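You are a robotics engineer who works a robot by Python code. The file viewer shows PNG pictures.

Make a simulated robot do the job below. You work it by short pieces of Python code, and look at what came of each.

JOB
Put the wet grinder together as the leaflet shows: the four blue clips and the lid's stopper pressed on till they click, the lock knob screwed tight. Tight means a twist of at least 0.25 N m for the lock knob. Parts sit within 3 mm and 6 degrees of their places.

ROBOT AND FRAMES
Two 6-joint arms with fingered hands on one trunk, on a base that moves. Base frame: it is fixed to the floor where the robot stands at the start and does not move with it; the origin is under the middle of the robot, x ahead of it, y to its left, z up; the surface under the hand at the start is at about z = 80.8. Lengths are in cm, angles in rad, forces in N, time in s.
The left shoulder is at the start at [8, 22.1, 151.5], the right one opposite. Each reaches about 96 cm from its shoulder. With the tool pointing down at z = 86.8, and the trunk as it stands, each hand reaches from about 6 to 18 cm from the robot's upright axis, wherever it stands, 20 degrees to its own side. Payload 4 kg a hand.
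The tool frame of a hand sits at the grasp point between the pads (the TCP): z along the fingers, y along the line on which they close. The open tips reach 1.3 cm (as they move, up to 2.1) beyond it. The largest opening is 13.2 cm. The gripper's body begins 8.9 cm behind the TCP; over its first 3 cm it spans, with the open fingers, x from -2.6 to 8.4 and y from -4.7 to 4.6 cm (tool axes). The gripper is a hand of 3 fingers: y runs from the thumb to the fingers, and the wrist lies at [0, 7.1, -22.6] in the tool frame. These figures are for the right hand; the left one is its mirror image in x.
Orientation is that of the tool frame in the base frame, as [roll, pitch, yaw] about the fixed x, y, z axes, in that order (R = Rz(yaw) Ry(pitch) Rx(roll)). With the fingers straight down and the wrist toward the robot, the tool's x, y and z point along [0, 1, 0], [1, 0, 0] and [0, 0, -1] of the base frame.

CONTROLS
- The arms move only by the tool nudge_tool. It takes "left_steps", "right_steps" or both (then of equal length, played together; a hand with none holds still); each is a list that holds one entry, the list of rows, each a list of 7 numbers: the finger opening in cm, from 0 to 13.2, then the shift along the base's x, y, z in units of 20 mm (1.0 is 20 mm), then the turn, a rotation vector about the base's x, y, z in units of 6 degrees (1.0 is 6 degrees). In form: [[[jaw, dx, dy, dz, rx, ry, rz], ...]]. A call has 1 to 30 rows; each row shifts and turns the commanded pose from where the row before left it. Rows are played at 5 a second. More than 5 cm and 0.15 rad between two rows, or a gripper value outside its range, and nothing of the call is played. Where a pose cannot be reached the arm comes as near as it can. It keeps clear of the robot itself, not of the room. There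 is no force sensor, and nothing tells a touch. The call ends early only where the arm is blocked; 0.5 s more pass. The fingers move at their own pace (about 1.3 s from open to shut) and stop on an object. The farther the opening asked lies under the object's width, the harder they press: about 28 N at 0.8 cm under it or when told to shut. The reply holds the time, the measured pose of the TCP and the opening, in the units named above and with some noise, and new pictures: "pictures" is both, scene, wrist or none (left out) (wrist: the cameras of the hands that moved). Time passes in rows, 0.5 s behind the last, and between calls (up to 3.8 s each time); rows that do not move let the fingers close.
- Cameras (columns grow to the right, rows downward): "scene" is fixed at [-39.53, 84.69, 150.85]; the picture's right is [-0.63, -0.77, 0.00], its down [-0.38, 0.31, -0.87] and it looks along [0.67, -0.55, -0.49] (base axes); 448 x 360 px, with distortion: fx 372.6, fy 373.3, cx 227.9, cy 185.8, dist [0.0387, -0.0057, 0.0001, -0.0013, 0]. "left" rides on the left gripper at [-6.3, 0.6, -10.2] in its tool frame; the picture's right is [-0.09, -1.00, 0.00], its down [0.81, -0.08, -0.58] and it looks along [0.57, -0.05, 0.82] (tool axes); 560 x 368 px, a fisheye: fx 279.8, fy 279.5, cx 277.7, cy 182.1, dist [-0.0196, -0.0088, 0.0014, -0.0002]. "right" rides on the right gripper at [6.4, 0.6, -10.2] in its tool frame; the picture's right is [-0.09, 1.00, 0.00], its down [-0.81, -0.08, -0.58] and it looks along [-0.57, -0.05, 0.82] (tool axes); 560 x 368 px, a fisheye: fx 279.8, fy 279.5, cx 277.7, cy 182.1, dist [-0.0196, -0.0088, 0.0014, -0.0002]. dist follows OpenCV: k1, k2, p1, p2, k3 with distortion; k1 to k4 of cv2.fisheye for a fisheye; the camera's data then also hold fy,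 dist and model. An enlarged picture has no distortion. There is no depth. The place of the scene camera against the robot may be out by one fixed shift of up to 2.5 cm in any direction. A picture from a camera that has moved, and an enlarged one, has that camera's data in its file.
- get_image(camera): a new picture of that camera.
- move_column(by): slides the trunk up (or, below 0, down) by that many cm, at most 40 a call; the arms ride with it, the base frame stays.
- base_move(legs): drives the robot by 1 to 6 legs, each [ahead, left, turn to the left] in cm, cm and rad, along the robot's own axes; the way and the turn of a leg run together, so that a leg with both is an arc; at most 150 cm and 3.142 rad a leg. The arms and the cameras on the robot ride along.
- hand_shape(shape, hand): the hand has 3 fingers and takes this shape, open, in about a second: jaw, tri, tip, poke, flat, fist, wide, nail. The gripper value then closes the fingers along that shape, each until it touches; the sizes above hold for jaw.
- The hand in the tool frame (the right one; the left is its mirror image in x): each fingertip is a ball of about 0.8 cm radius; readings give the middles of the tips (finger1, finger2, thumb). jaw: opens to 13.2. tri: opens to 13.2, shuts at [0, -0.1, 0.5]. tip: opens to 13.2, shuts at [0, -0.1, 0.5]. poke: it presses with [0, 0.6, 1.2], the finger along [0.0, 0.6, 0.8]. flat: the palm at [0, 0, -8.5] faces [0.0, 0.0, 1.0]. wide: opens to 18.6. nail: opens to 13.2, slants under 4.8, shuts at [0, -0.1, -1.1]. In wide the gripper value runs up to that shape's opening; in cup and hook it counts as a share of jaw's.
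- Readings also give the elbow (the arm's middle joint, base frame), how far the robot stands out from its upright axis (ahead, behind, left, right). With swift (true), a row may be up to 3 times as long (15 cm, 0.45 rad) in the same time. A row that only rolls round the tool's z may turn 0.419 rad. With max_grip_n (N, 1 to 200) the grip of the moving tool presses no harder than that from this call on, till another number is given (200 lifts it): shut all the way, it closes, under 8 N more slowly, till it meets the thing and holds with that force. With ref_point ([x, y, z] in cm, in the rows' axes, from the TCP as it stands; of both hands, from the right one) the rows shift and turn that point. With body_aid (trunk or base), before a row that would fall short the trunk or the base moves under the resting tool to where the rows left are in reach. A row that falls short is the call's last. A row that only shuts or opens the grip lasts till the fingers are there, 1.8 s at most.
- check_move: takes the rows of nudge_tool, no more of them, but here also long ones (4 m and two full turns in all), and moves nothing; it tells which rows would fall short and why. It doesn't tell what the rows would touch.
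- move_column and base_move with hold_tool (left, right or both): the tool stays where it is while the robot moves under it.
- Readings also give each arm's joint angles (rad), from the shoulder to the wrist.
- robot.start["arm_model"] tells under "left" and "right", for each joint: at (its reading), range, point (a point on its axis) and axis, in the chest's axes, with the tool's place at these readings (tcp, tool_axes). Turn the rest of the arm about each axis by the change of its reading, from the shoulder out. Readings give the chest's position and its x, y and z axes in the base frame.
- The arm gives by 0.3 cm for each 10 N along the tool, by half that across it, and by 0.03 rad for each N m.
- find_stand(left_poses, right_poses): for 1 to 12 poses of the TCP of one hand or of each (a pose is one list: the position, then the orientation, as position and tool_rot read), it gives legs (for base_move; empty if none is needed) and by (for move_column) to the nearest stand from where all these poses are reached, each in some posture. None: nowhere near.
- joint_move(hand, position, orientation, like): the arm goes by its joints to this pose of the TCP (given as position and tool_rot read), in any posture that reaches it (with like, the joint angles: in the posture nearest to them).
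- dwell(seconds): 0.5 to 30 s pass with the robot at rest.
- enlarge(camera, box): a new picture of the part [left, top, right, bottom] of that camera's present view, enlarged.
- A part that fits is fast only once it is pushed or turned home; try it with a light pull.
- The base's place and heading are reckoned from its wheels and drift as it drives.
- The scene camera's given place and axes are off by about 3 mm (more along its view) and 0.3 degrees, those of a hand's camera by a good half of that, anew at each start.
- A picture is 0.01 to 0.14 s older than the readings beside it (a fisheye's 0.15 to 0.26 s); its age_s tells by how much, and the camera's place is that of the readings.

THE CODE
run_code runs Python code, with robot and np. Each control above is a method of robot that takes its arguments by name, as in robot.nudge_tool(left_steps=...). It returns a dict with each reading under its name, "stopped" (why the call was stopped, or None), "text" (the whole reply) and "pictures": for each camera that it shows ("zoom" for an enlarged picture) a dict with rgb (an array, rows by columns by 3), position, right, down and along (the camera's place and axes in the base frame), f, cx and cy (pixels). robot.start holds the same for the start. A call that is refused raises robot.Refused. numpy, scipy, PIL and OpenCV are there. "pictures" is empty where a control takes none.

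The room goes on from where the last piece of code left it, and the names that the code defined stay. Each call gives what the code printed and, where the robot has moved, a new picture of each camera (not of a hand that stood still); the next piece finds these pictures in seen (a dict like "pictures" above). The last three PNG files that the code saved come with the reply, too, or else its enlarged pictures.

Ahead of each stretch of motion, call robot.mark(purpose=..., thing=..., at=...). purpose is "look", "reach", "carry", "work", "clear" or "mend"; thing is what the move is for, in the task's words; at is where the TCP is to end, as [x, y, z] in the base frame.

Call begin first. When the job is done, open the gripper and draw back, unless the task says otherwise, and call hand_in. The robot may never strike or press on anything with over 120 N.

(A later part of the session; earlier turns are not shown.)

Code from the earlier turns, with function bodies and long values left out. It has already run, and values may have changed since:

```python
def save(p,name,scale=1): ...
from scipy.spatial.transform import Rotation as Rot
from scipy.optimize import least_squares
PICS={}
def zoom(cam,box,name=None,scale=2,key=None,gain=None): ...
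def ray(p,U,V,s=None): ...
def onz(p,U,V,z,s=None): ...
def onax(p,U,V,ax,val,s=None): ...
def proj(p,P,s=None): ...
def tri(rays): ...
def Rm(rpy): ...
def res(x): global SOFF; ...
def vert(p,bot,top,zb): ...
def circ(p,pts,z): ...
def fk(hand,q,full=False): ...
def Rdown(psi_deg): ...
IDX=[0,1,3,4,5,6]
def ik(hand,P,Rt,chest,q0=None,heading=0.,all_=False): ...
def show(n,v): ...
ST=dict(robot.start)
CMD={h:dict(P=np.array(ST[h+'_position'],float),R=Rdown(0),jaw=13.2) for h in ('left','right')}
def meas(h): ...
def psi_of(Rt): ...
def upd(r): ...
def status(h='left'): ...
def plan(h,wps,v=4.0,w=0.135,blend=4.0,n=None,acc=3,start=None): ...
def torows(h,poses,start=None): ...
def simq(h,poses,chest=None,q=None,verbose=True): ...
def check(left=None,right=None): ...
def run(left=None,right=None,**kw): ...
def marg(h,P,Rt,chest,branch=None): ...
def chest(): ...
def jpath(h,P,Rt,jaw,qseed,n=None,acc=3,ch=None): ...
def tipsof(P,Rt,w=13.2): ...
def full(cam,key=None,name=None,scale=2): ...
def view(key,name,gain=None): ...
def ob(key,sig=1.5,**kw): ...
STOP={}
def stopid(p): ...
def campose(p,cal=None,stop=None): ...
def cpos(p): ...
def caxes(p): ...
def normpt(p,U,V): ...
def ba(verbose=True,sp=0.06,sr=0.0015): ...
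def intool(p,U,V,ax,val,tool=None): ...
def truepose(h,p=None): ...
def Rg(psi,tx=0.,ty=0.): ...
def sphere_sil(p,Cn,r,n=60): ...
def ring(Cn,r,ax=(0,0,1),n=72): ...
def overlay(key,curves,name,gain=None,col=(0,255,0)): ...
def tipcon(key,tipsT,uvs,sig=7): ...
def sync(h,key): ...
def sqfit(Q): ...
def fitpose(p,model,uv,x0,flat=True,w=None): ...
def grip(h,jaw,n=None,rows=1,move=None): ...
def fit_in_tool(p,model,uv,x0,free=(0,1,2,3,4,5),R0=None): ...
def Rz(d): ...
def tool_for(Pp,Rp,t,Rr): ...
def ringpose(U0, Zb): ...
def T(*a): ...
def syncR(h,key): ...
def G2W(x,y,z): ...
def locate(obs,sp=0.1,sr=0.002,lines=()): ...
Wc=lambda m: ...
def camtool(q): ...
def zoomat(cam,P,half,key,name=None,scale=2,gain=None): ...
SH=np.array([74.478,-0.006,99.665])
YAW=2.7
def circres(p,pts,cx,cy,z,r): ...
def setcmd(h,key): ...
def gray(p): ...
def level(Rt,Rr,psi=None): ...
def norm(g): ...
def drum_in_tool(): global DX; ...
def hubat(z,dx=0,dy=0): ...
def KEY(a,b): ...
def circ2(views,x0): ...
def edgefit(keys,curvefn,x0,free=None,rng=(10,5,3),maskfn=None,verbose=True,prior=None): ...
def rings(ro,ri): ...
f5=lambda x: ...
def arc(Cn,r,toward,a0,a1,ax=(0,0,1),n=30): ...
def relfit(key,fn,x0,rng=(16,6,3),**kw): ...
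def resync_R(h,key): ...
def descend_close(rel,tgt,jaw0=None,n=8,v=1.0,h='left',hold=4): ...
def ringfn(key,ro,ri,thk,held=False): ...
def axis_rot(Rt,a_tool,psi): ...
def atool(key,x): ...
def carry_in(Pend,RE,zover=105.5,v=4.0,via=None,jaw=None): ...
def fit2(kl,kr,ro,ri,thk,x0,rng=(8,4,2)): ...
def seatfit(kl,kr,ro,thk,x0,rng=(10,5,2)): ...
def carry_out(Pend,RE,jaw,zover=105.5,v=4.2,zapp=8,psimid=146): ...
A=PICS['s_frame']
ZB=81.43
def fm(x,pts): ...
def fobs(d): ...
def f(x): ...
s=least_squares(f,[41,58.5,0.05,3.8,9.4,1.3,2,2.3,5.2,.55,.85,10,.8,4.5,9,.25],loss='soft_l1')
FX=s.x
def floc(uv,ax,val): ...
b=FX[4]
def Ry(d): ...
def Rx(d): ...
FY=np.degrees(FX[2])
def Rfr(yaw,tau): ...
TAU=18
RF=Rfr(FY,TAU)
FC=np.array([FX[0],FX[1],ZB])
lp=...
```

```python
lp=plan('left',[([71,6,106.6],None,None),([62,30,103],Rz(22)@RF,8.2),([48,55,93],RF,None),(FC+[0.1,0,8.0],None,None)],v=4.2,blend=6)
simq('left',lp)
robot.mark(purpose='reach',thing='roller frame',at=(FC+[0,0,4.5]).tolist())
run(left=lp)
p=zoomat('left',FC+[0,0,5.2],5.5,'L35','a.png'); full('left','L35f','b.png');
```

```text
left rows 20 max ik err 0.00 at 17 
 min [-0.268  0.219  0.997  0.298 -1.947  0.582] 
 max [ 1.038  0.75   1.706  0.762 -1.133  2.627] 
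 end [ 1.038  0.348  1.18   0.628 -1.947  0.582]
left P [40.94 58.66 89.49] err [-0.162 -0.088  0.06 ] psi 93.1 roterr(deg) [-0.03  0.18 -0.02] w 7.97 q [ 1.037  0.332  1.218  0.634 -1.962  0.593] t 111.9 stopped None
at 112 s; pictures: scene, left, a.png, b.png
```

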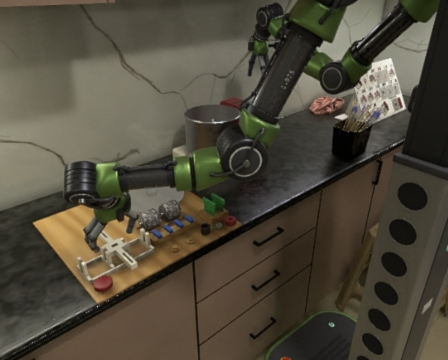

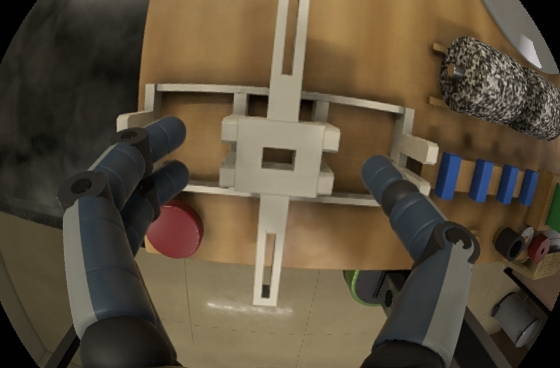

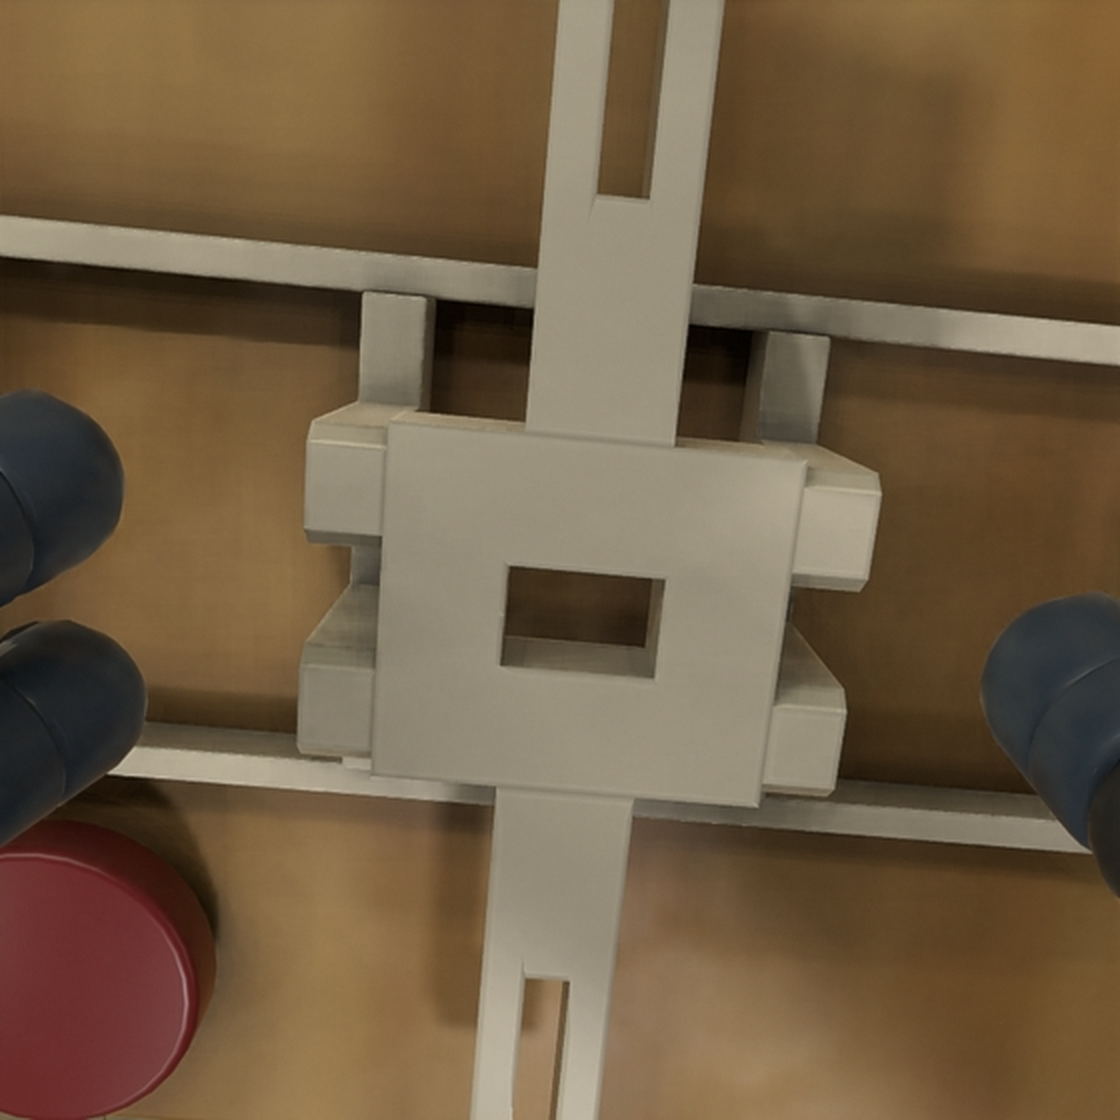

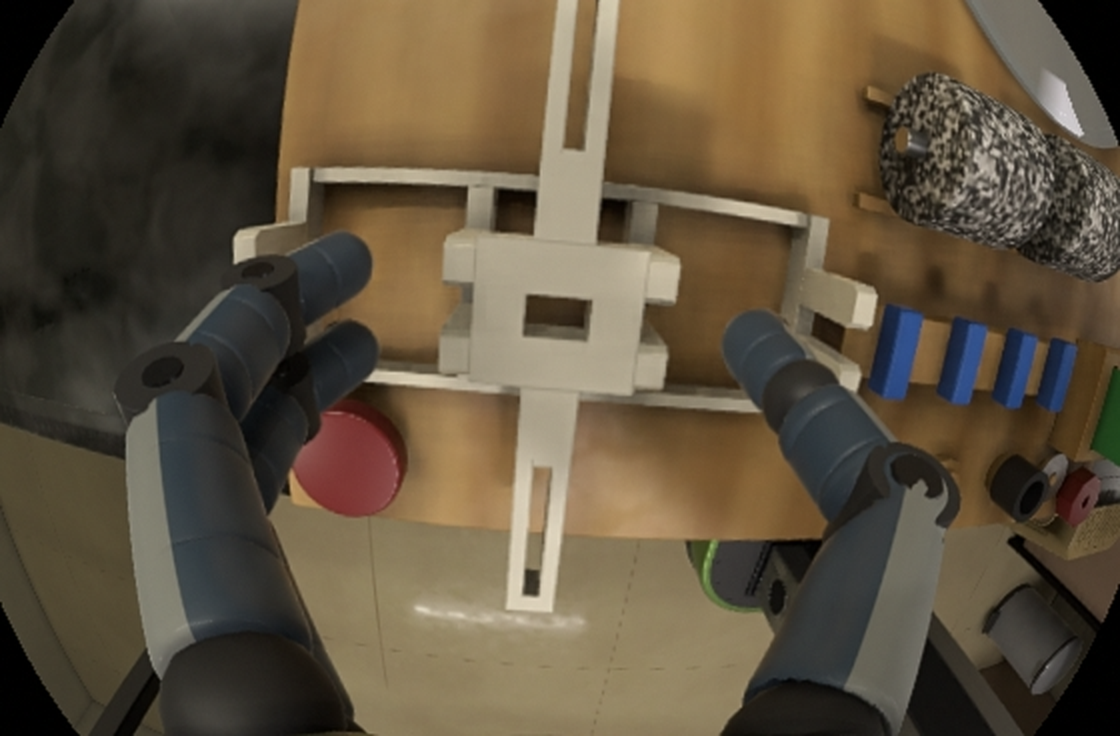

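```python
pf=PICS['L35f']; pf['tool']=camtool(pf)
def fobs2(d):
    a,b,hr,hx,hy,hz,qx,qy,al,aw,s0,s1,sw=d
    o1=[([hx,hy,hz],(389,423)),([hx,-hy,hz],(807,461)),([-hx,-hy,hz],(758,806)),([-hx,hy,hz],(372,773)),
     ([qx,qy,hz],(509,566)),([qx,-qy,hz],(666,579)),([-qx,-qy,hz],(654,678)),([-qx,qy,hz],(501,666)),
     ([s0,sw,hz],(596,195)),([s0,-sw,hz],(649,199)),([-s0,sw,hz],(525,976)),([-s0,-sw,hz],(569,979))]
    o2=[([-al,aw,hz],(506,609)),([-al,-aw,hz],(552,612)),([a,b,hr],(292,167)),([a,-b,hr],(829,218))]
    return o1,o2
sid=stopid(PICS['L35'])
def f(x):
    STOP[sid]=x[16:22]; o=fobs(x[3:16]); o1,o2=fobs2(x[3:16])
    e=lambda p,o:(proj(p,fm(x,[q[0] for q in o]))-np.array([q[1] for q in o])).ravel()
    return np.r_[e(A,o)/1.5,e(PICS['L35'],o1)/1.5,e(pf,o2)/1.0,x[16:22]/[.12,.12,.12,.002,.002,.002]]
s=least_squares(f,np.r_[FX,np.zeros(6)],loss='soft_l1'); f(s.x); FX=s.x[:16]; print(FX,np.degrees(FX[2]),s.x[16:],np.abs(s.fun).max())
FY=np.degrees(FX[2]); FC=np.array([FX[0],FX[1],ZB]); HZ=FX[8]
def floc(p,uv,ax,val):
    o,d=ray(p,*uv); Rr=Rz(FY); o=Rr.T@(o-FC); d=Rr.T@d; return (o+d*(val-o[ax])/d[ax]).round(2)
print('prong tops',[floc(PICS['L35'],q,2,HZ) for q in [(307,438),(304,529),(300,664),(298,748),(881,493),(867,579),(846,712),(836,791)]])
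print('prong chamfer low',[floc(PICS['L35'],q,2,HZ-.2) for q in [(313,421),(308,543),(303,646),(877,474),(864,590),(843,688)]])
print('hole bottom',floc(PICS['L35'],(645,647),1,-FX[10]))
P,Rt=truepose('left',PICS['L35']); print(P,Rt.T@(FC+[0,0,HZ]-P))
```

```text
[40.994 58.752  0.05   3.81   9.49   1.351  1.989  2.259  5.218  0.569  0.874 10.109  0.798  4.44   9.4    0.27 ] 2.851653956546809 [ 0.235  0.251 -0.163 -0.001  0.    -0.001] 2.7346925959919113
prong tops [array([1.74, 3.12, 5.22]), array([0.76, 3.12, 5.22]), array([-0.76,  3.11,  5.22]), array([-1.76,  3.11,  5.22]), array([ 1.73, -3.11,  5.22]), array([ 0.77, -3.11,  5.22]), array([-0.77, -3.12,  5.22]), array([-1.73, -3.15,  5.22])]
prong chamfer low [array([1.9 , 3.1 , 5.02]), array([0.58, 3.11, 5.02]), array([-0.6 ,  3.12,  5.02]), array([ 1.91, -3.09,  5.02]), array([ 0.61, -3.15,  5.02]), array([-0.54, -3.09,  5.02])]
hole bottom [-0.57 -0.87  3.72]
[41.135 59.03  89.39 ] [ 0.988 -0.304  2.559]
at 112 s; pictures: none, as the robot has not moved
```

```python
rel=FC+[0,0,4.15]-P
descend_close(rel,[0,-0.12,0.45],jaw0=7.4,n=12,hold=5)
p=zoomat('left',FC+[0,0,5.2],5.5,'L36','a.png'); full('left','L36f','b.png');
```

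```text
left P [40.75 58.55 85.94] err [-0.066 -0.027 -0.11 ] psi 93.1 roterr(deg) [-0.03  0.18 -0.02] w 5.52 q [ 1.037  0.346  1.091  0.609 -1.869  0.524] t 115.5 stopped None
[[-1.2, 3.63, 0.54], [1.17, 3.59, 0.49], [-0.01, -3.58, 0.46]]
at 116 s; pictures: scene, left, a.png, b.png
```

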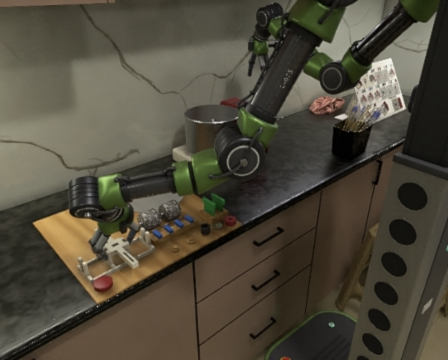

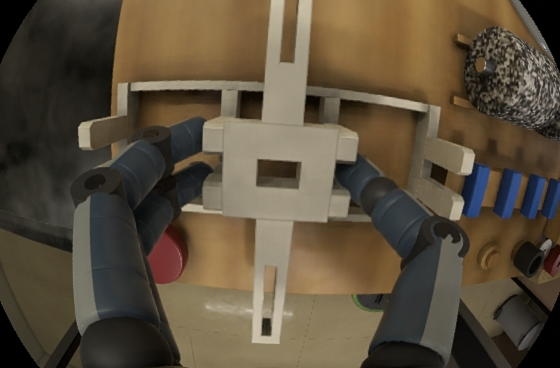

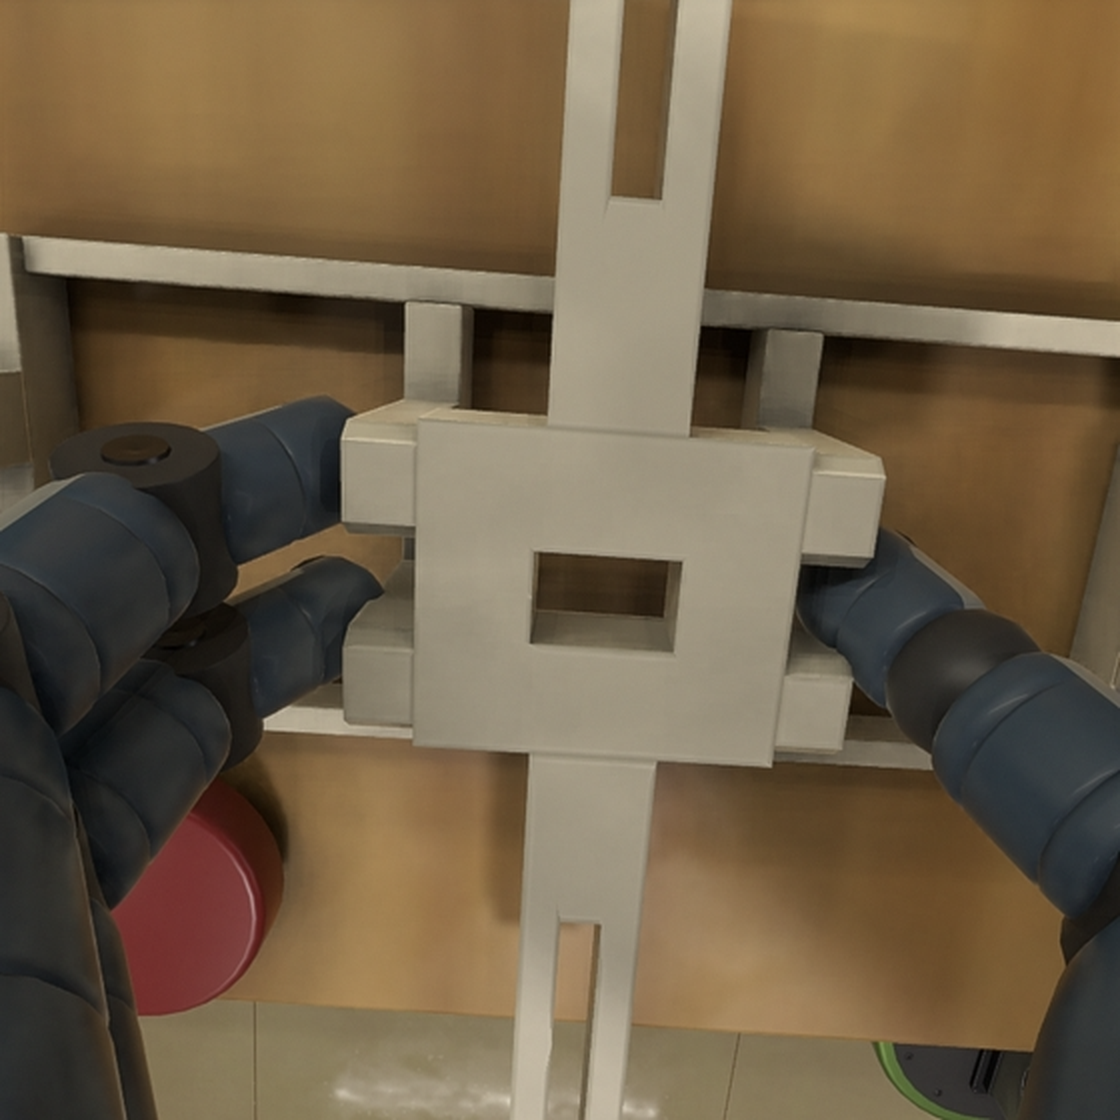

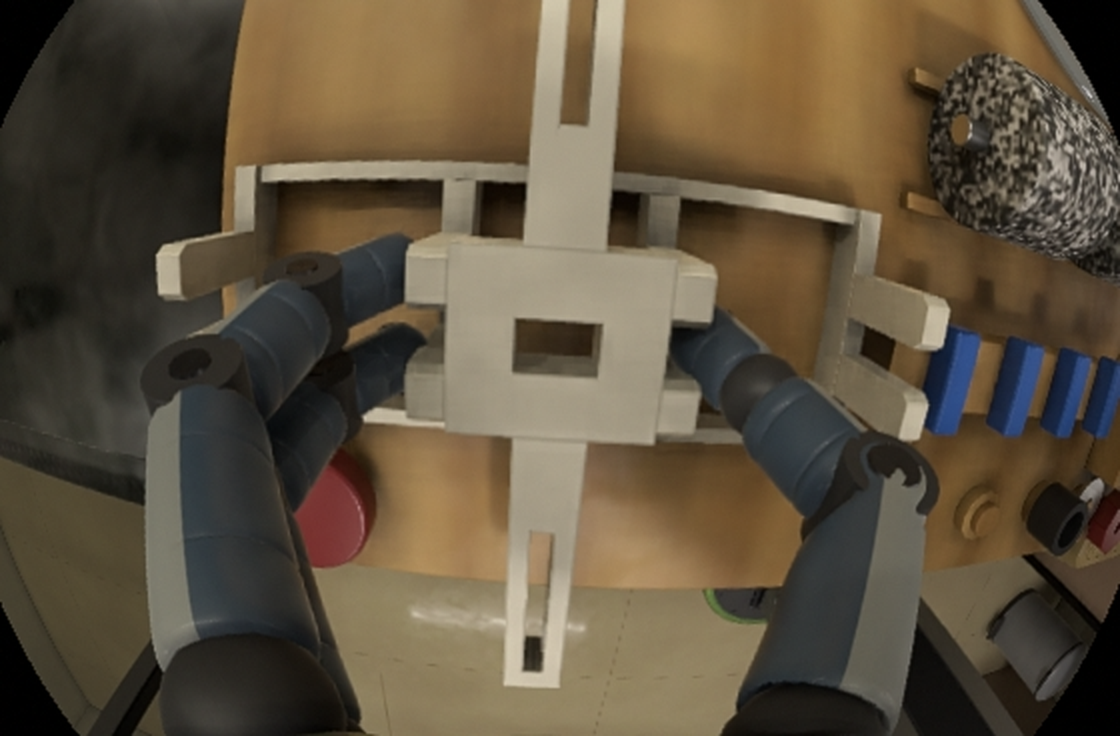

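```python
robot.mark(purpose='carry',thing='roller frame',at=[74.5,0,94.8])
P0=CMD['left']['P']
lp=plan('left',[(P0+[0,0,2.5],None,None),(P0+[8,0.3,7],None,None)],v=1.8,blend=1.5,acc=3); simq('left',lp); run(left=lp); print(ST['left_fingertips'])
p=zoomat('left',meas('left')[0]+[0,0,.7],5.5,'L37','a.png'); pf=full('left','L37f','b.png'); pf['tool']=camtool(pf)
```

```text
left rows 9 max ik err 0.00 at 8 
 min [ 0.912  0.346  1.086  0.611 -1.923  0.529] 
 max [ 1.036  0.476  1.159  0.675 -1.874  0.71 ] 
 end [ 0.912  0.476  1.086  0.675 -1.897  0.71 ]
left P [48.61 58.66 92.93] err [-0.206 -0.217 -0.12 ] psi 93.1 roterr(deg) [-0.03  0.18 -0.02] w 5.52 q [ 0.915  0.456  1.129  0.681 -1.915  0.723] t 117.9 stopped None
[[-1.2, 3.63, 0.54], [1.17, 3.59, 0.49], [-0.01, -3.58, 0.46]]
at 118 s; pictures: scene, left, a.png, b.png
```

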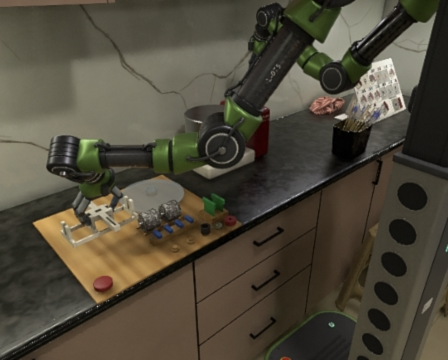

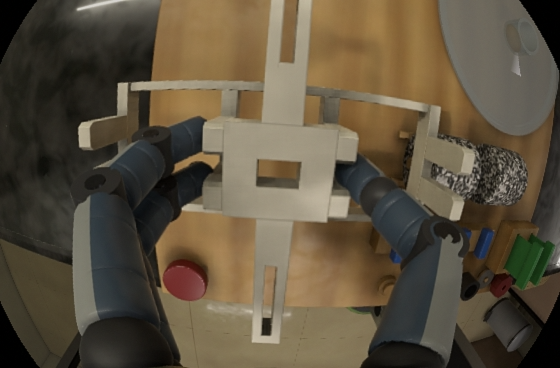

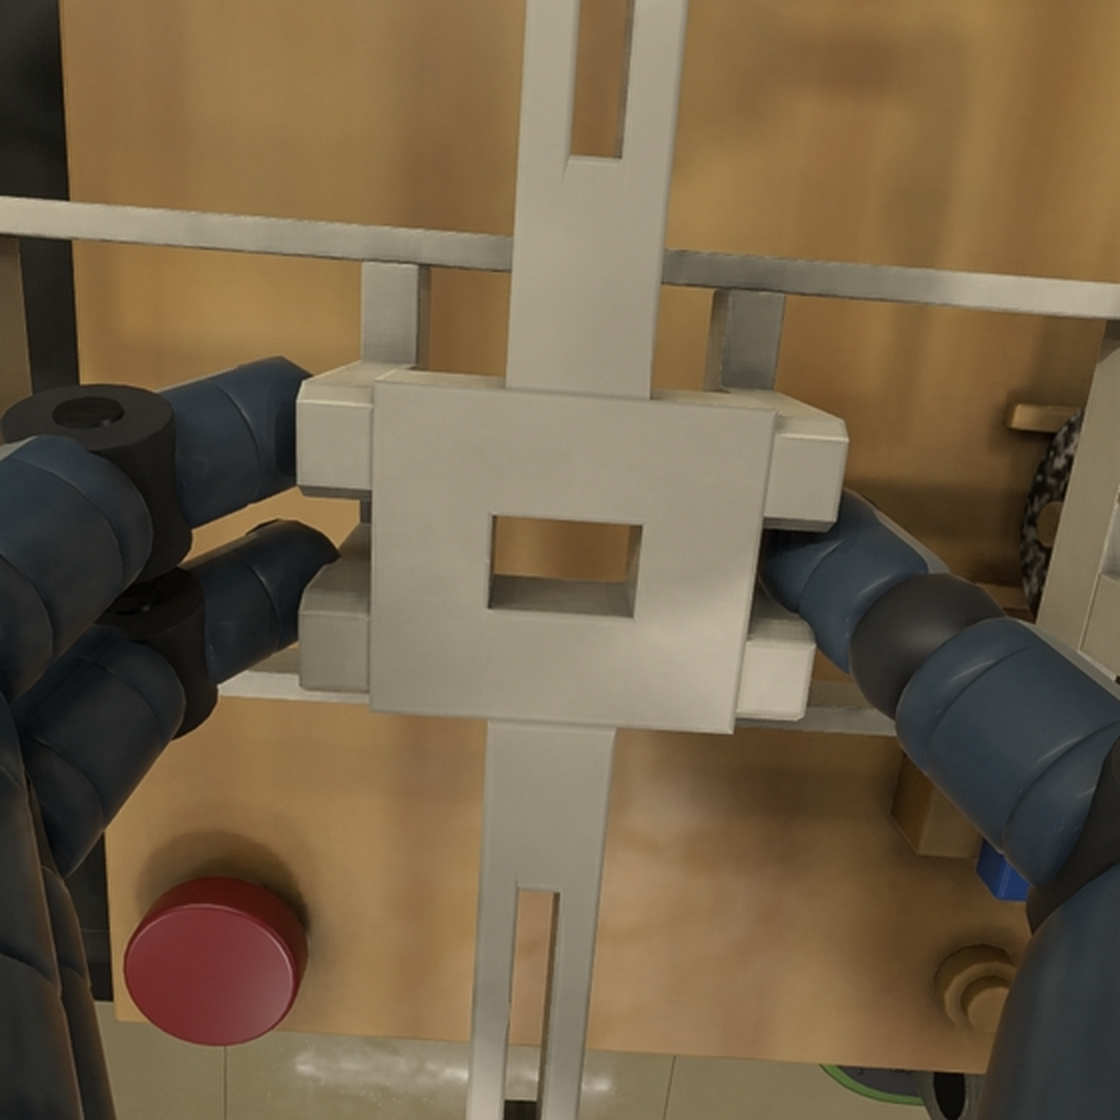

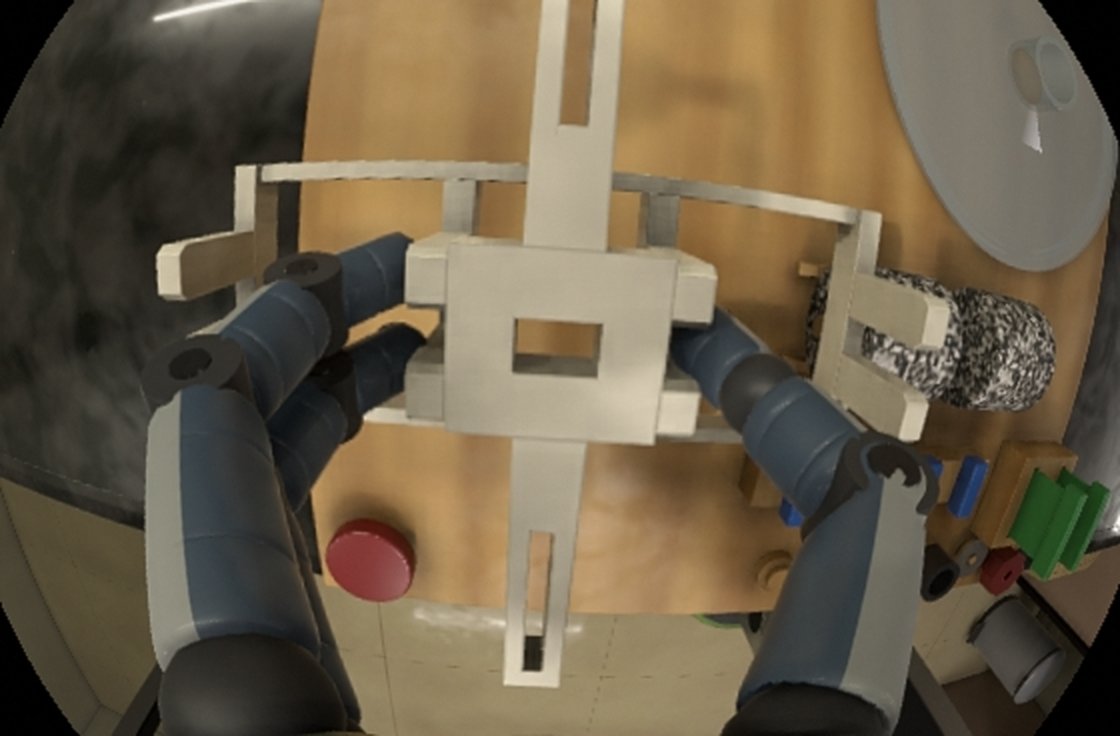

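```python
a_,b_,hr,hx,hy,hz,qx,qy,al,aw,s0,s1,sw=FX[3:16]
FM=[[hx,hy,0],[hx,-hy,0],[-hx,-hy,0],[-hx,hy,0],[qx,qy,0],[qx,-qy,0],[-qx,-qy,0],[-qx,qy,0],[s0,sw,0],[s0,-sw,0],[-s0,sw,0],[-s0,-sw,0]]
def fit_tool2(views,t0,R0):
    p0=views[0][0]; P,Rt=truepose(p0['cam'],p0)
    def f(x):
        Rr=Rot.from_rotvec(x[3:]).as_matrix()@R0
        return np.concatenate([(proj(p,(np.array(m)@Rr.T+x[:3])@Rt.T+P)-np.array(uv)).ravel() for p,m,uv in views])
    s=least_squares(f,np.r_[t0,0,0,0],loss='soft_l1'); Rr=Rot.from_rotvec(s.x[3:]).as_matrix()@R0
    print('t',s.x[:3],'world rot',np.degrees(Rot.from_matrix(Rt@Rr).as_rotvec()),'res',np.abs(s.fun).max().round(1)); return s.x[:3],Rr
tF,RFm=fit_tool2([(p,FM,[(373,392),(775,411),(733,734),(370,711),(492,513),(644,525),(635,618),(488,609),(569,155),(622,158),(517,887),(559,891)]),
  (pf,[[-al,aw,0],[-al,-aw,0],[a_,b_,hr-hz],[a_,-b_,hr-hz]],[(504,685),(559,688),(236,166),(881,213)])],[0.3,-0.1,-0.6],p['tool'][1].T@Rz(FY))
setcmd('left','L37')
def fpose(z,dx=0,dy=0,yaw=None,P=None): return tool_for([SH[0]+dx,SH[1]+dy,z] if P is None else P,Rz(YAW if yaw is None else yaw),tF,RFm)
P0=CMD['left']['P']; Pa,Ra=fpose(109.0); Pb,Rb=fpose(102.2)
lp=plan('left',[([60,50,100],Rz(10)@Ra,None),([71,22,108.3],Rz(5)@Ra,None),(Pa+[0,0,0.5],Ra,None),(Pa+[0,0,-1.5],Ra,None)],v=3.8,blend=5,acc=4)
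lp=lp[:-1]+plan('left',[(Pb,Rb,None)],v=1.3,acc=2,start=dict(P=lp[-2][0],R=lp[-2][1],jaw=0))
simq('left',lp); print(np.array([q[0] for q in lp])-Pb*[1,1,0])
```

```text
t [-0.288 -0.155 -0.874] world rot [ 0.155 -0.328  4.068] res 10.6
sync [-0.109 -0.092 -0.088]
left rows 27 max ik err 0.00 at 21 
 min [-0.25   0.448  0.957  0.595 -1.896  0.739] 
 max [ 0.898  0.707  1.459  0.76  -1.23   1.768] 
 end [-0.25   0.694  0.957  0.622 -1.23   1.654]
[[-25.091  58.11   93.375]
 [-23.763  57.077  94.203]
 [-21.77   55.527  95.445]
 [-19.113  53.461  97.101]
 [-16.542  51.311  98.715]
 [-14.427  48.718 100.103]
 [-12.812  45.637 101.245]
 [-11.488  42.273 102.244]
 [-10.166  38.908 103.241]
 [ -8.844  35.542 104.239]
 [ -7.521  32.177 105.237]
 [ -6.199  28.811 106.234]
 [ -4.887  25.441 107.218]
 [ -3.777  21.978 107.942]
 [ -2.94   18.389 108.314]
 [ -2.329  14.695 108.392]
 [ -1.742  10.991 108.44 ]
 [ -1.155   7.286 108.488]
 [ -0.568   3.582 108.535]
 [ -0.129   0.816 108.558]
 [  0.      0.    107.519]
 [  0.      0.    106.895]
 [  0.      0.    105.648]
 [  0.      0.    104.4  ]
 [  0.      0.    103.153]
 [  0.      0.    101.905]
 [  0.      0.    101.281]]
at 118 s; pictures: none, as the robot has not moved
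```

```python
tF,RFm=fit_tool2([(p,FM,[(376,381),(775,411),(733,734),(370,711),(492,513),(644,525),(635,618),(488,609),(569,155),(622,158),(517,887),(559,891)]),
  (pf,[[-al,aw,0],[-al,-aw,0],[a_,b_,hr-hz],[a_,-b_,hr-hz]],[(504,685),(559,688),(236,166),(881,213)])],[0.3,-0.1,-0.6],p['tool'][1].T@Rz(FY))
Pa,Ra=fpose(109.0); Pb,Rb=fpose(102.2)
lp=plan('left',[([60,50,100],Rz(10)@Ra,None),([71,22,108.3],Rz(5)@Ra,None),(Pa+[0,0,0.5],Ra,None),(Pa+[0,0,-1.5],Ra,None)],v=3.8,blend=5,acc=4)
lp=lp[:-1]+plan('left',[(Pb,Rb,None)],v=1.3,acc=2,start=dict(P=lp[-2][0],R=lp[-2][1],jaw=0))
run(left=lp)
p=zoomat('left',meas('left')[0]+[0,0,0],5.0,'L38','a.png',gain=0.8); zoomat('right',[74.5,0,99],7,'R38','b.png',gain=0.8);
```

```text
t [-0.288 -0.158 -0.867] world rot [ 0.163 -0.205  4.024] res 2.9
left P [ 74.64   0.35 101.35] err [0.179 0.189 0.062] psi 91.6 roterr(deg) [ 0.1  -0.03 -0.14] w 5.47 q [-0.251  0.677  1.002  0.613 -1.246  1.667] t 124.5 stopped None
at 125 s; pictures: scene, left, a.png, b.png
```

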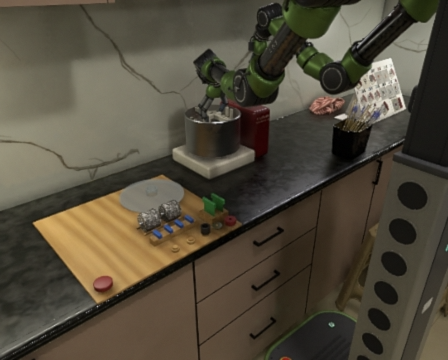

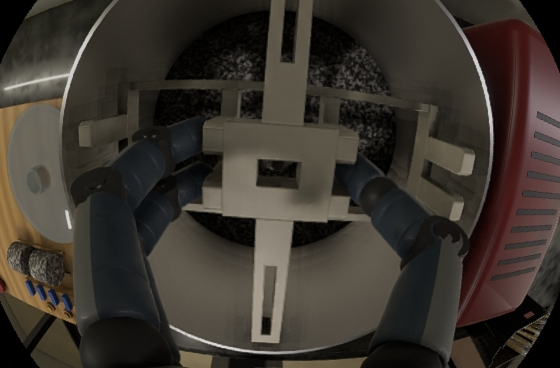

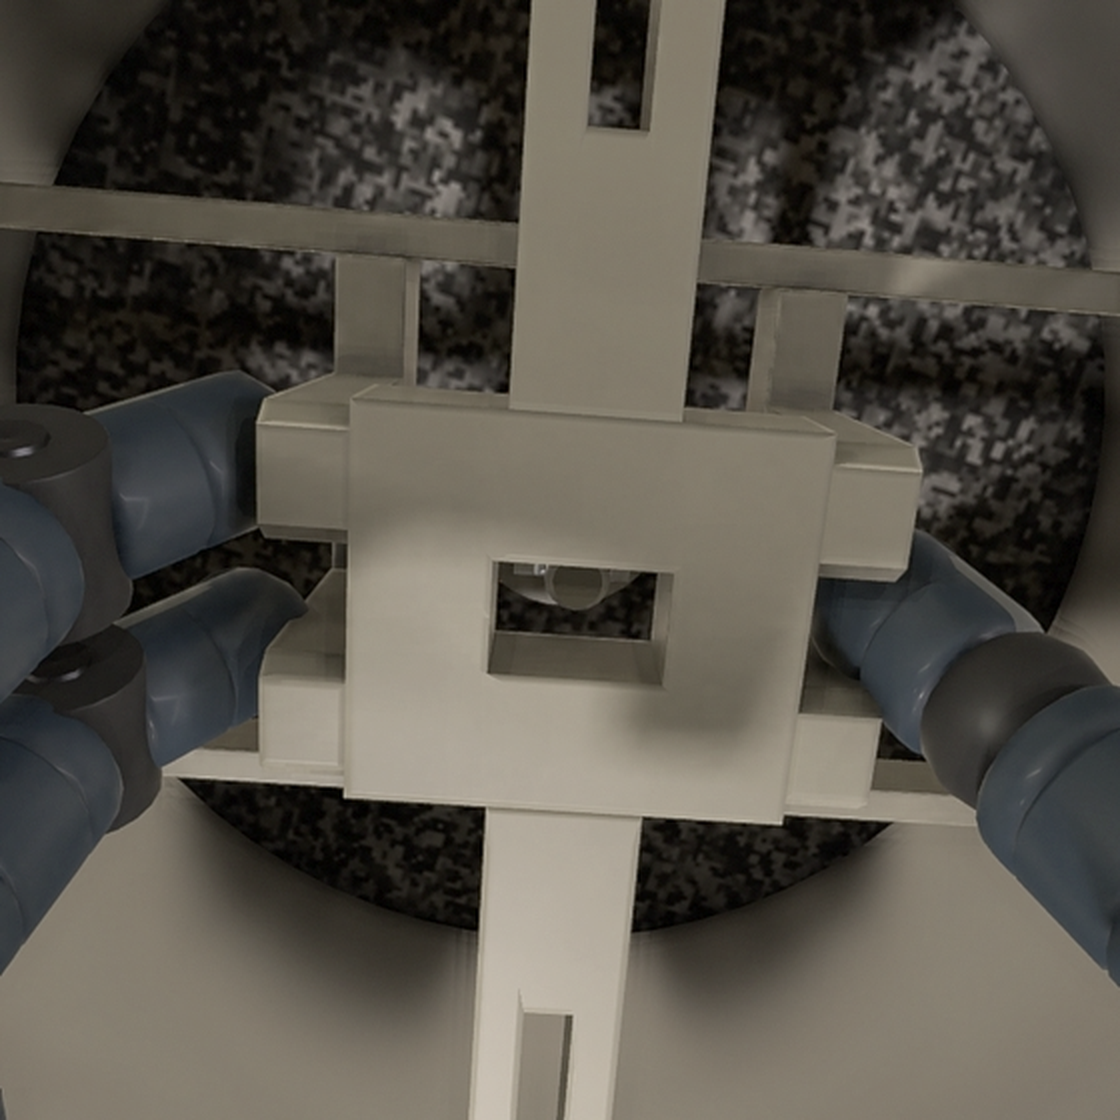

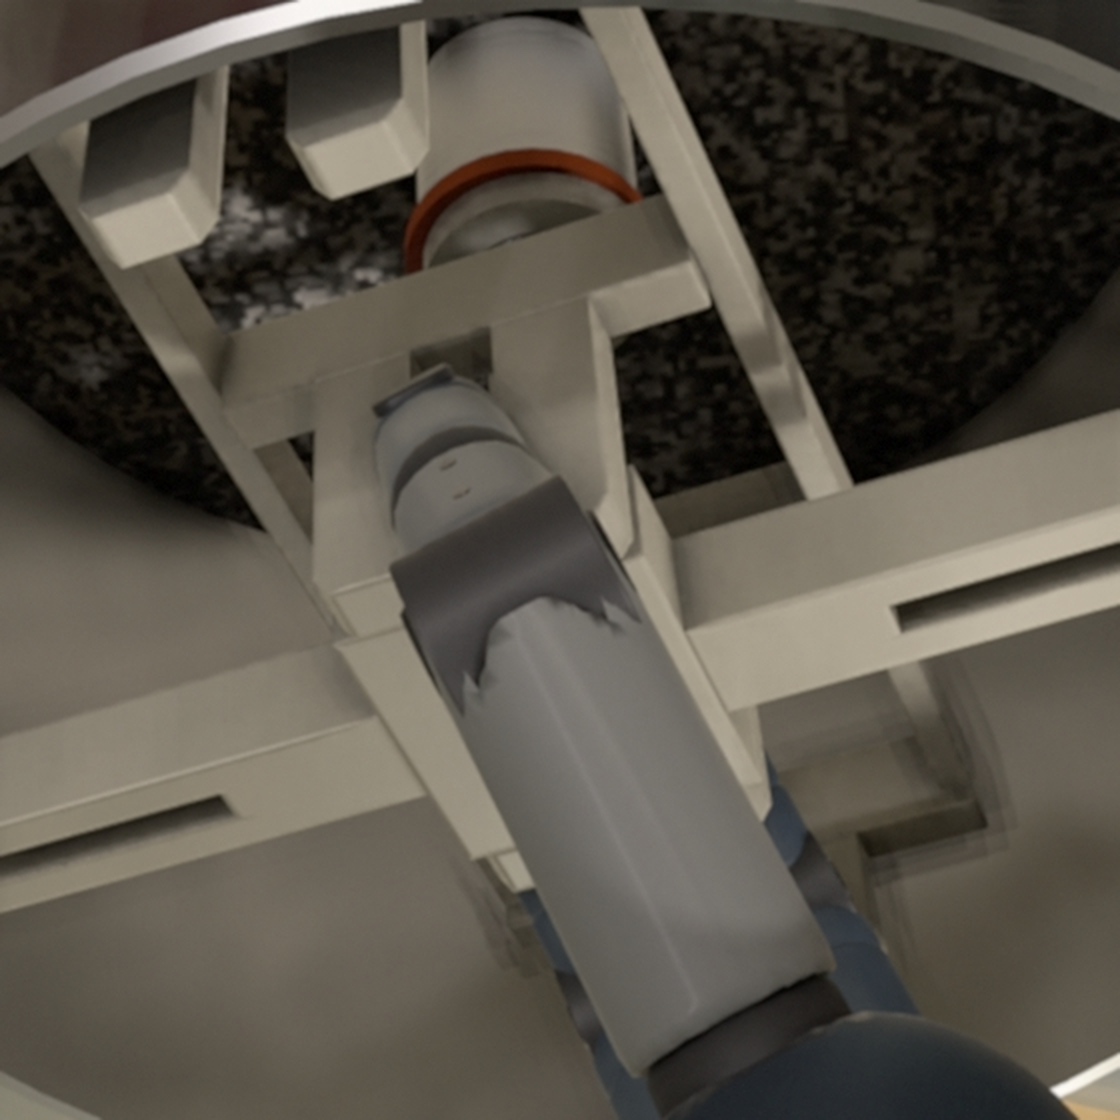

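```python
locate([('L38',SH,577,586)])
tF,RFm=fit_tool2([(p,FM,[(351,400),(836,435),(784,824),(344,798),(492,560),(675,572),(664,688),(488,674),(586,126),(649,130),(521,1011),(573,1015)])],tF,RFm)
P,Rt=truepose('left',p); print('hub',P+Rt@tF-SH)
syncR('left','L38')
Pa,Ra=fpose(101.2); Pb,Rb=fpose(99.35)
run(left=plan('left',[(Pa,Ra,None),(Pb,Rb,None)],v=0.7,blend=0.5,acc=2))
p=zoomat('left',meas('left')[0]+[0,0,.6],3.0,'L39','a.png',gain=0.8)
```

```text
stop [ 0.214 -0.136 -0.045] [-0.041 -0.069  0.013] res(cm) [ 0. -0.]
t [-0.303 -0.16  -0.882] world rot [-0.292 -0.518  2.638] res 3.5
hub [0.229 0.057 2.539]
sync [ 0.222  0.06  -0.015] [ 0.067 -0.147 -0.088]
left P [74.1   0.19 98.35] err [-0.345  0.021 -0.07 ] psi 91.7 roterr(deg) [ 0.07  0.06 -0.06] w 5.47 q [-0.255  0.681  0.915  0.623 -1.182  1.621] t 126.3 stopped None
at 126 s; pictures: scene, left, a.png
```

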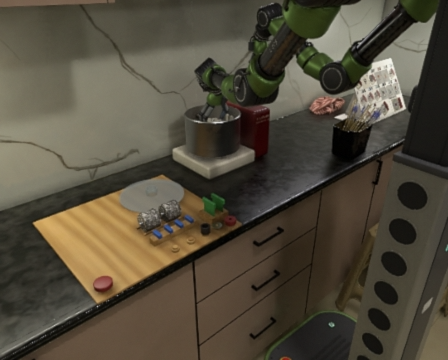

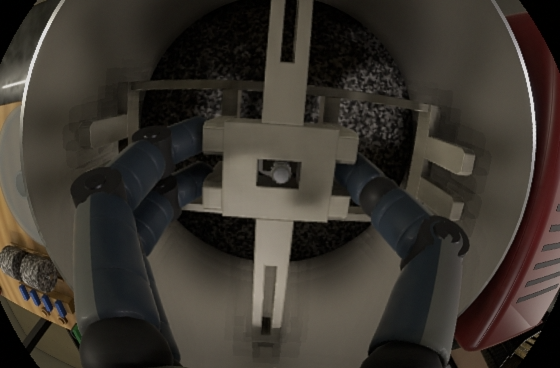

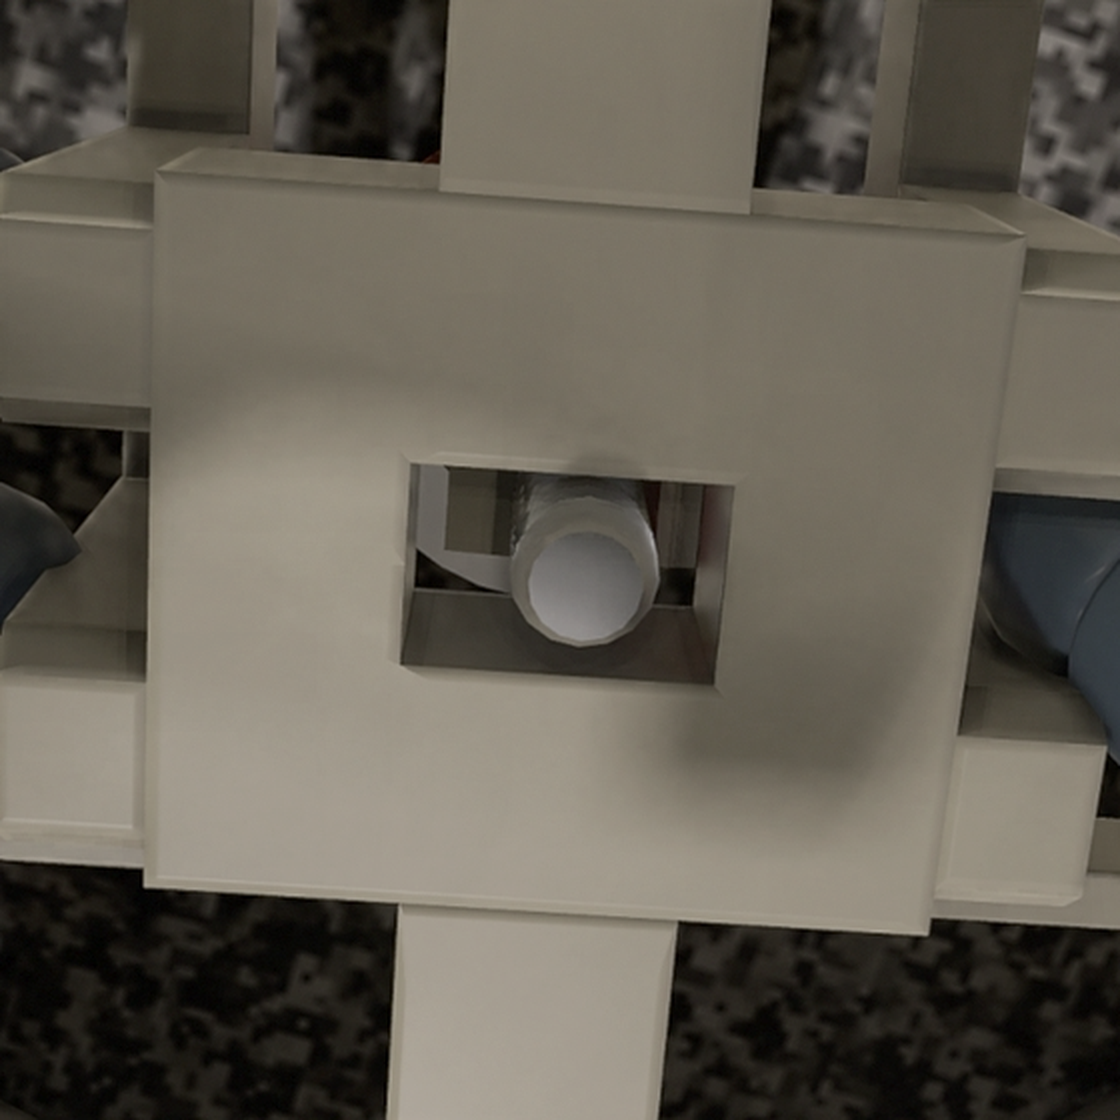

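```python
locate([('L39',SH,584,586)])
tF2,RF2=fit_tool2([(p,FM[:8],[(158,172),(1026,236),(930,935),(143,886),(413,463),(735,485),(715,686),(401,664)])],tF,RFm)
P,Rt=truepose('left',p); off=P+Rt@tF2-SH; print('hub',off)
P0=CMD['left']['P']; d=np.r_[-off[:2],0]; ztop=off[2]+SH[2]
if np.linalg.norm(d)<0.25:
    run(left=plan('left',[(P0+d+[0,0,-0.15],None,None),(P0+d+[0,0,95.5-ztop],None,None)],v=0.5,blend=0.1,acc=2))
    p=zoomat('left',meas('left')[0]+[0,0,.6],5.0,'L40','a.png',gain=0.7); zoomat('right',[74.5,0,95],8,'R40','b.png',gain=0.7);
```

```text
stop [ 0.238 -0.08  -0.063] [-0.018 -0.061  0.009] res(cm) [ 0.   -0.01]
t [-0.298 -0.168 -0.865] world rot [0.38  1.194 2.466] res 1.8
hub [-0.06   0.085 -0.359]
left P [74.21  0.23 94.82] err [-0.295  0.146  0.206] psi 91.6 roterr(deg) [ 0.13 -0.11 -0.16] w 5.47 q [-0.255  0.712  0.75   0.663 -1.077  1.532] t 128.4 stopped None
at 128 s; pictures: scene, left, a.png, b.png
```

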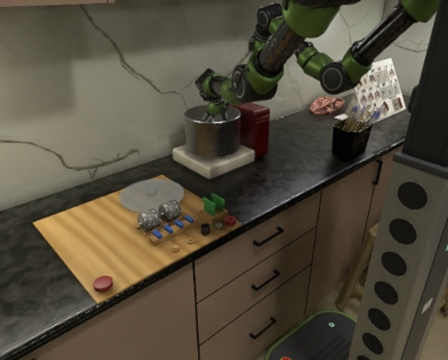

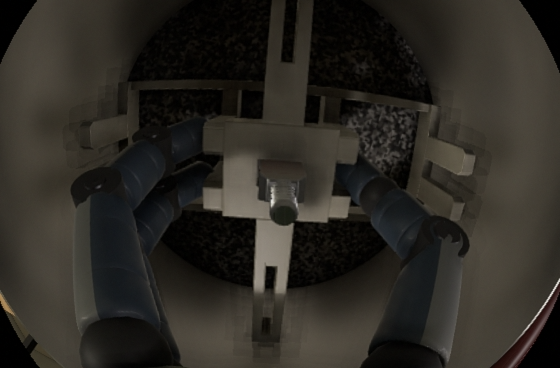

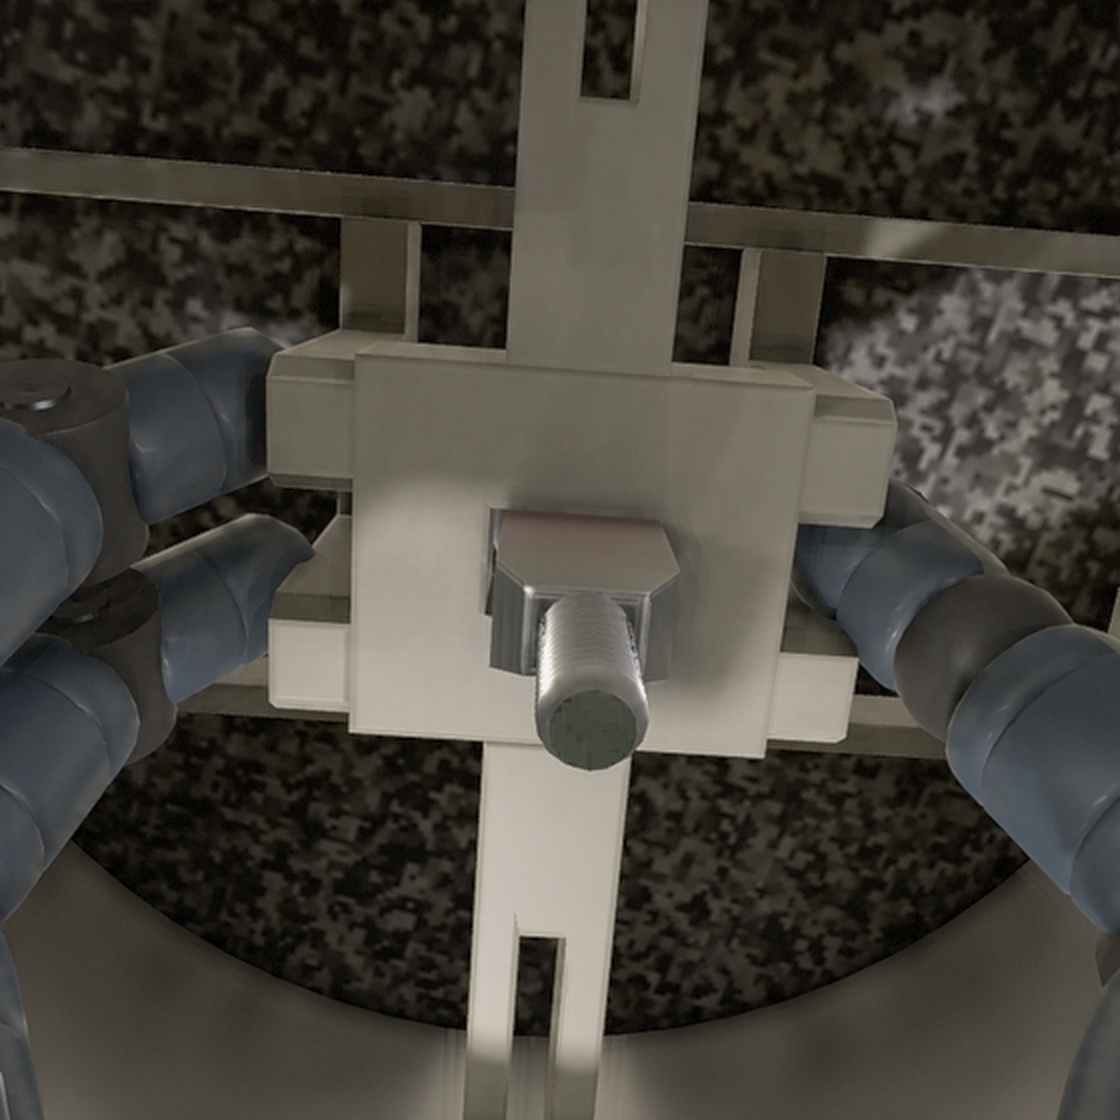

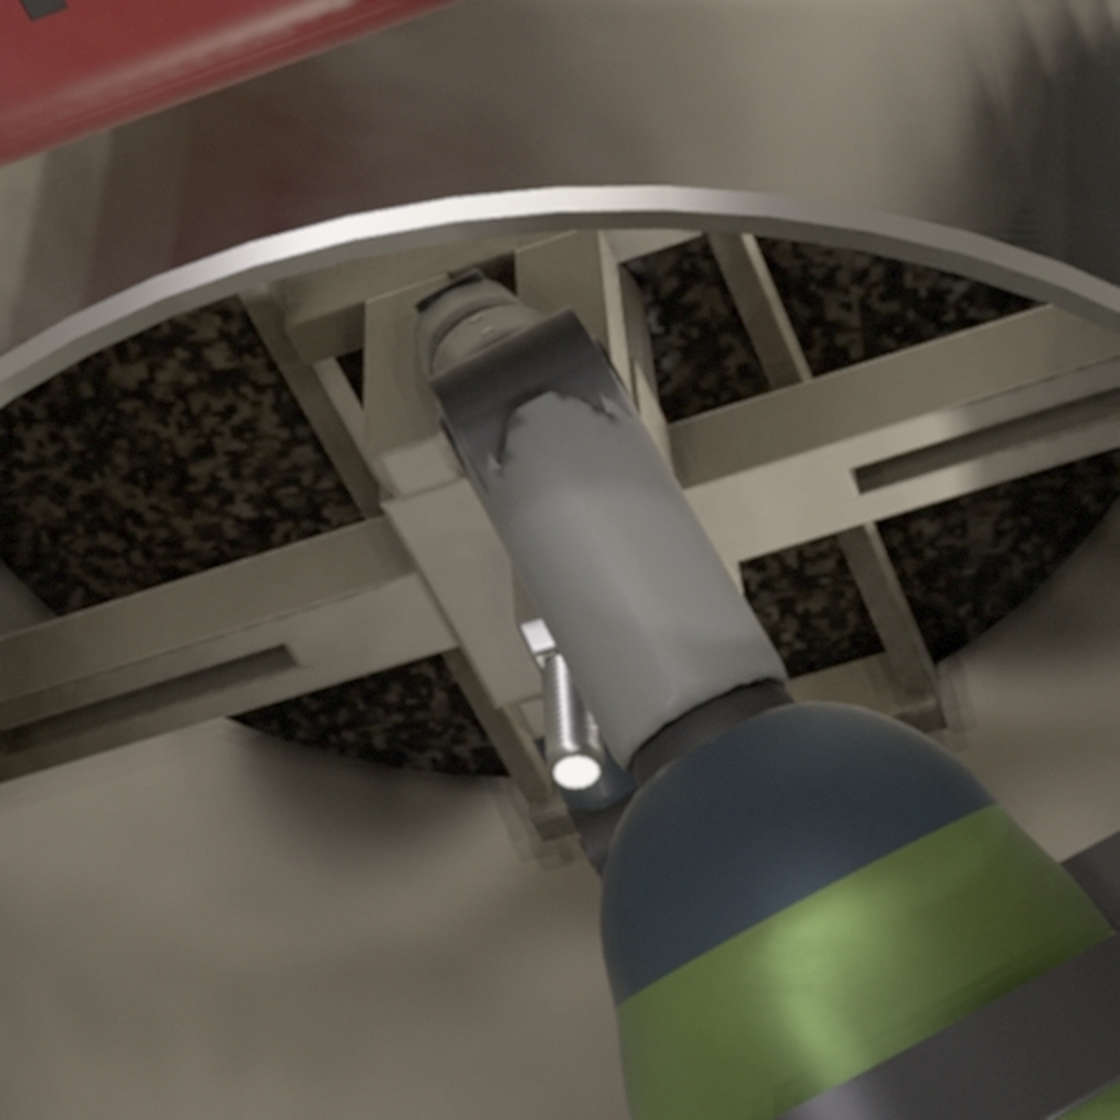

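```python
locate([('L40',SH,592,730),('L40',KEY(1,1),494,561),('L40',KEY(1,-1),680,574),('L40',KEY(-1,1),490,668)])
tF2,RF2=fit_tool2([(p,[FM[i] for i in (0,1,2,3,8,9,10,11)],[(356,353),(813,388),(765,757),(349,732),(581,96),(631,100),(519,935),(565,938)])],tF,RFm)
P,Rt=truepose('left',p); print('hub',P+Rt@tF2-SH*[1,1,0],P)
robot.mark(purpose='clear',thing='roller frame',at=[74.5,0,105])
grip('left',8.0,rows=2)
p=zoomat('left',meas('left')[0]+[0,0,.6],5.0,'L41','a.png',gain=0.7)
```

```text
stop [ 0.115 -0.067 -0.083] [-0.011 -0.06  -0.006] res(cm) [ 0.    0.01  0.01  0.   -0.01 -0.   -0.   -0.02]
t [-0.304 -0.167 -0.859] world rot [-0.472  0.471  2.592] res 6.1
hub [-0.04   0.073 95.518] [74.401  0.248 94.61 ]
left P [74.26  0.26 94.64] err [-0.245  0.176  0.026] psi 91.6 roterr(deg) [ 0.07  0.01 -0.12] w 7.93 q [-0.255  0.714  0.744  0.663 -1.073  1.529] t 129.9 stopped None
[[-1.2, 4.79, 0.52], [1.17, 4.75, 0.4], [-0.04, -5.01, 0.39]]
at 130 s; pictures: scene, left, a.png
```

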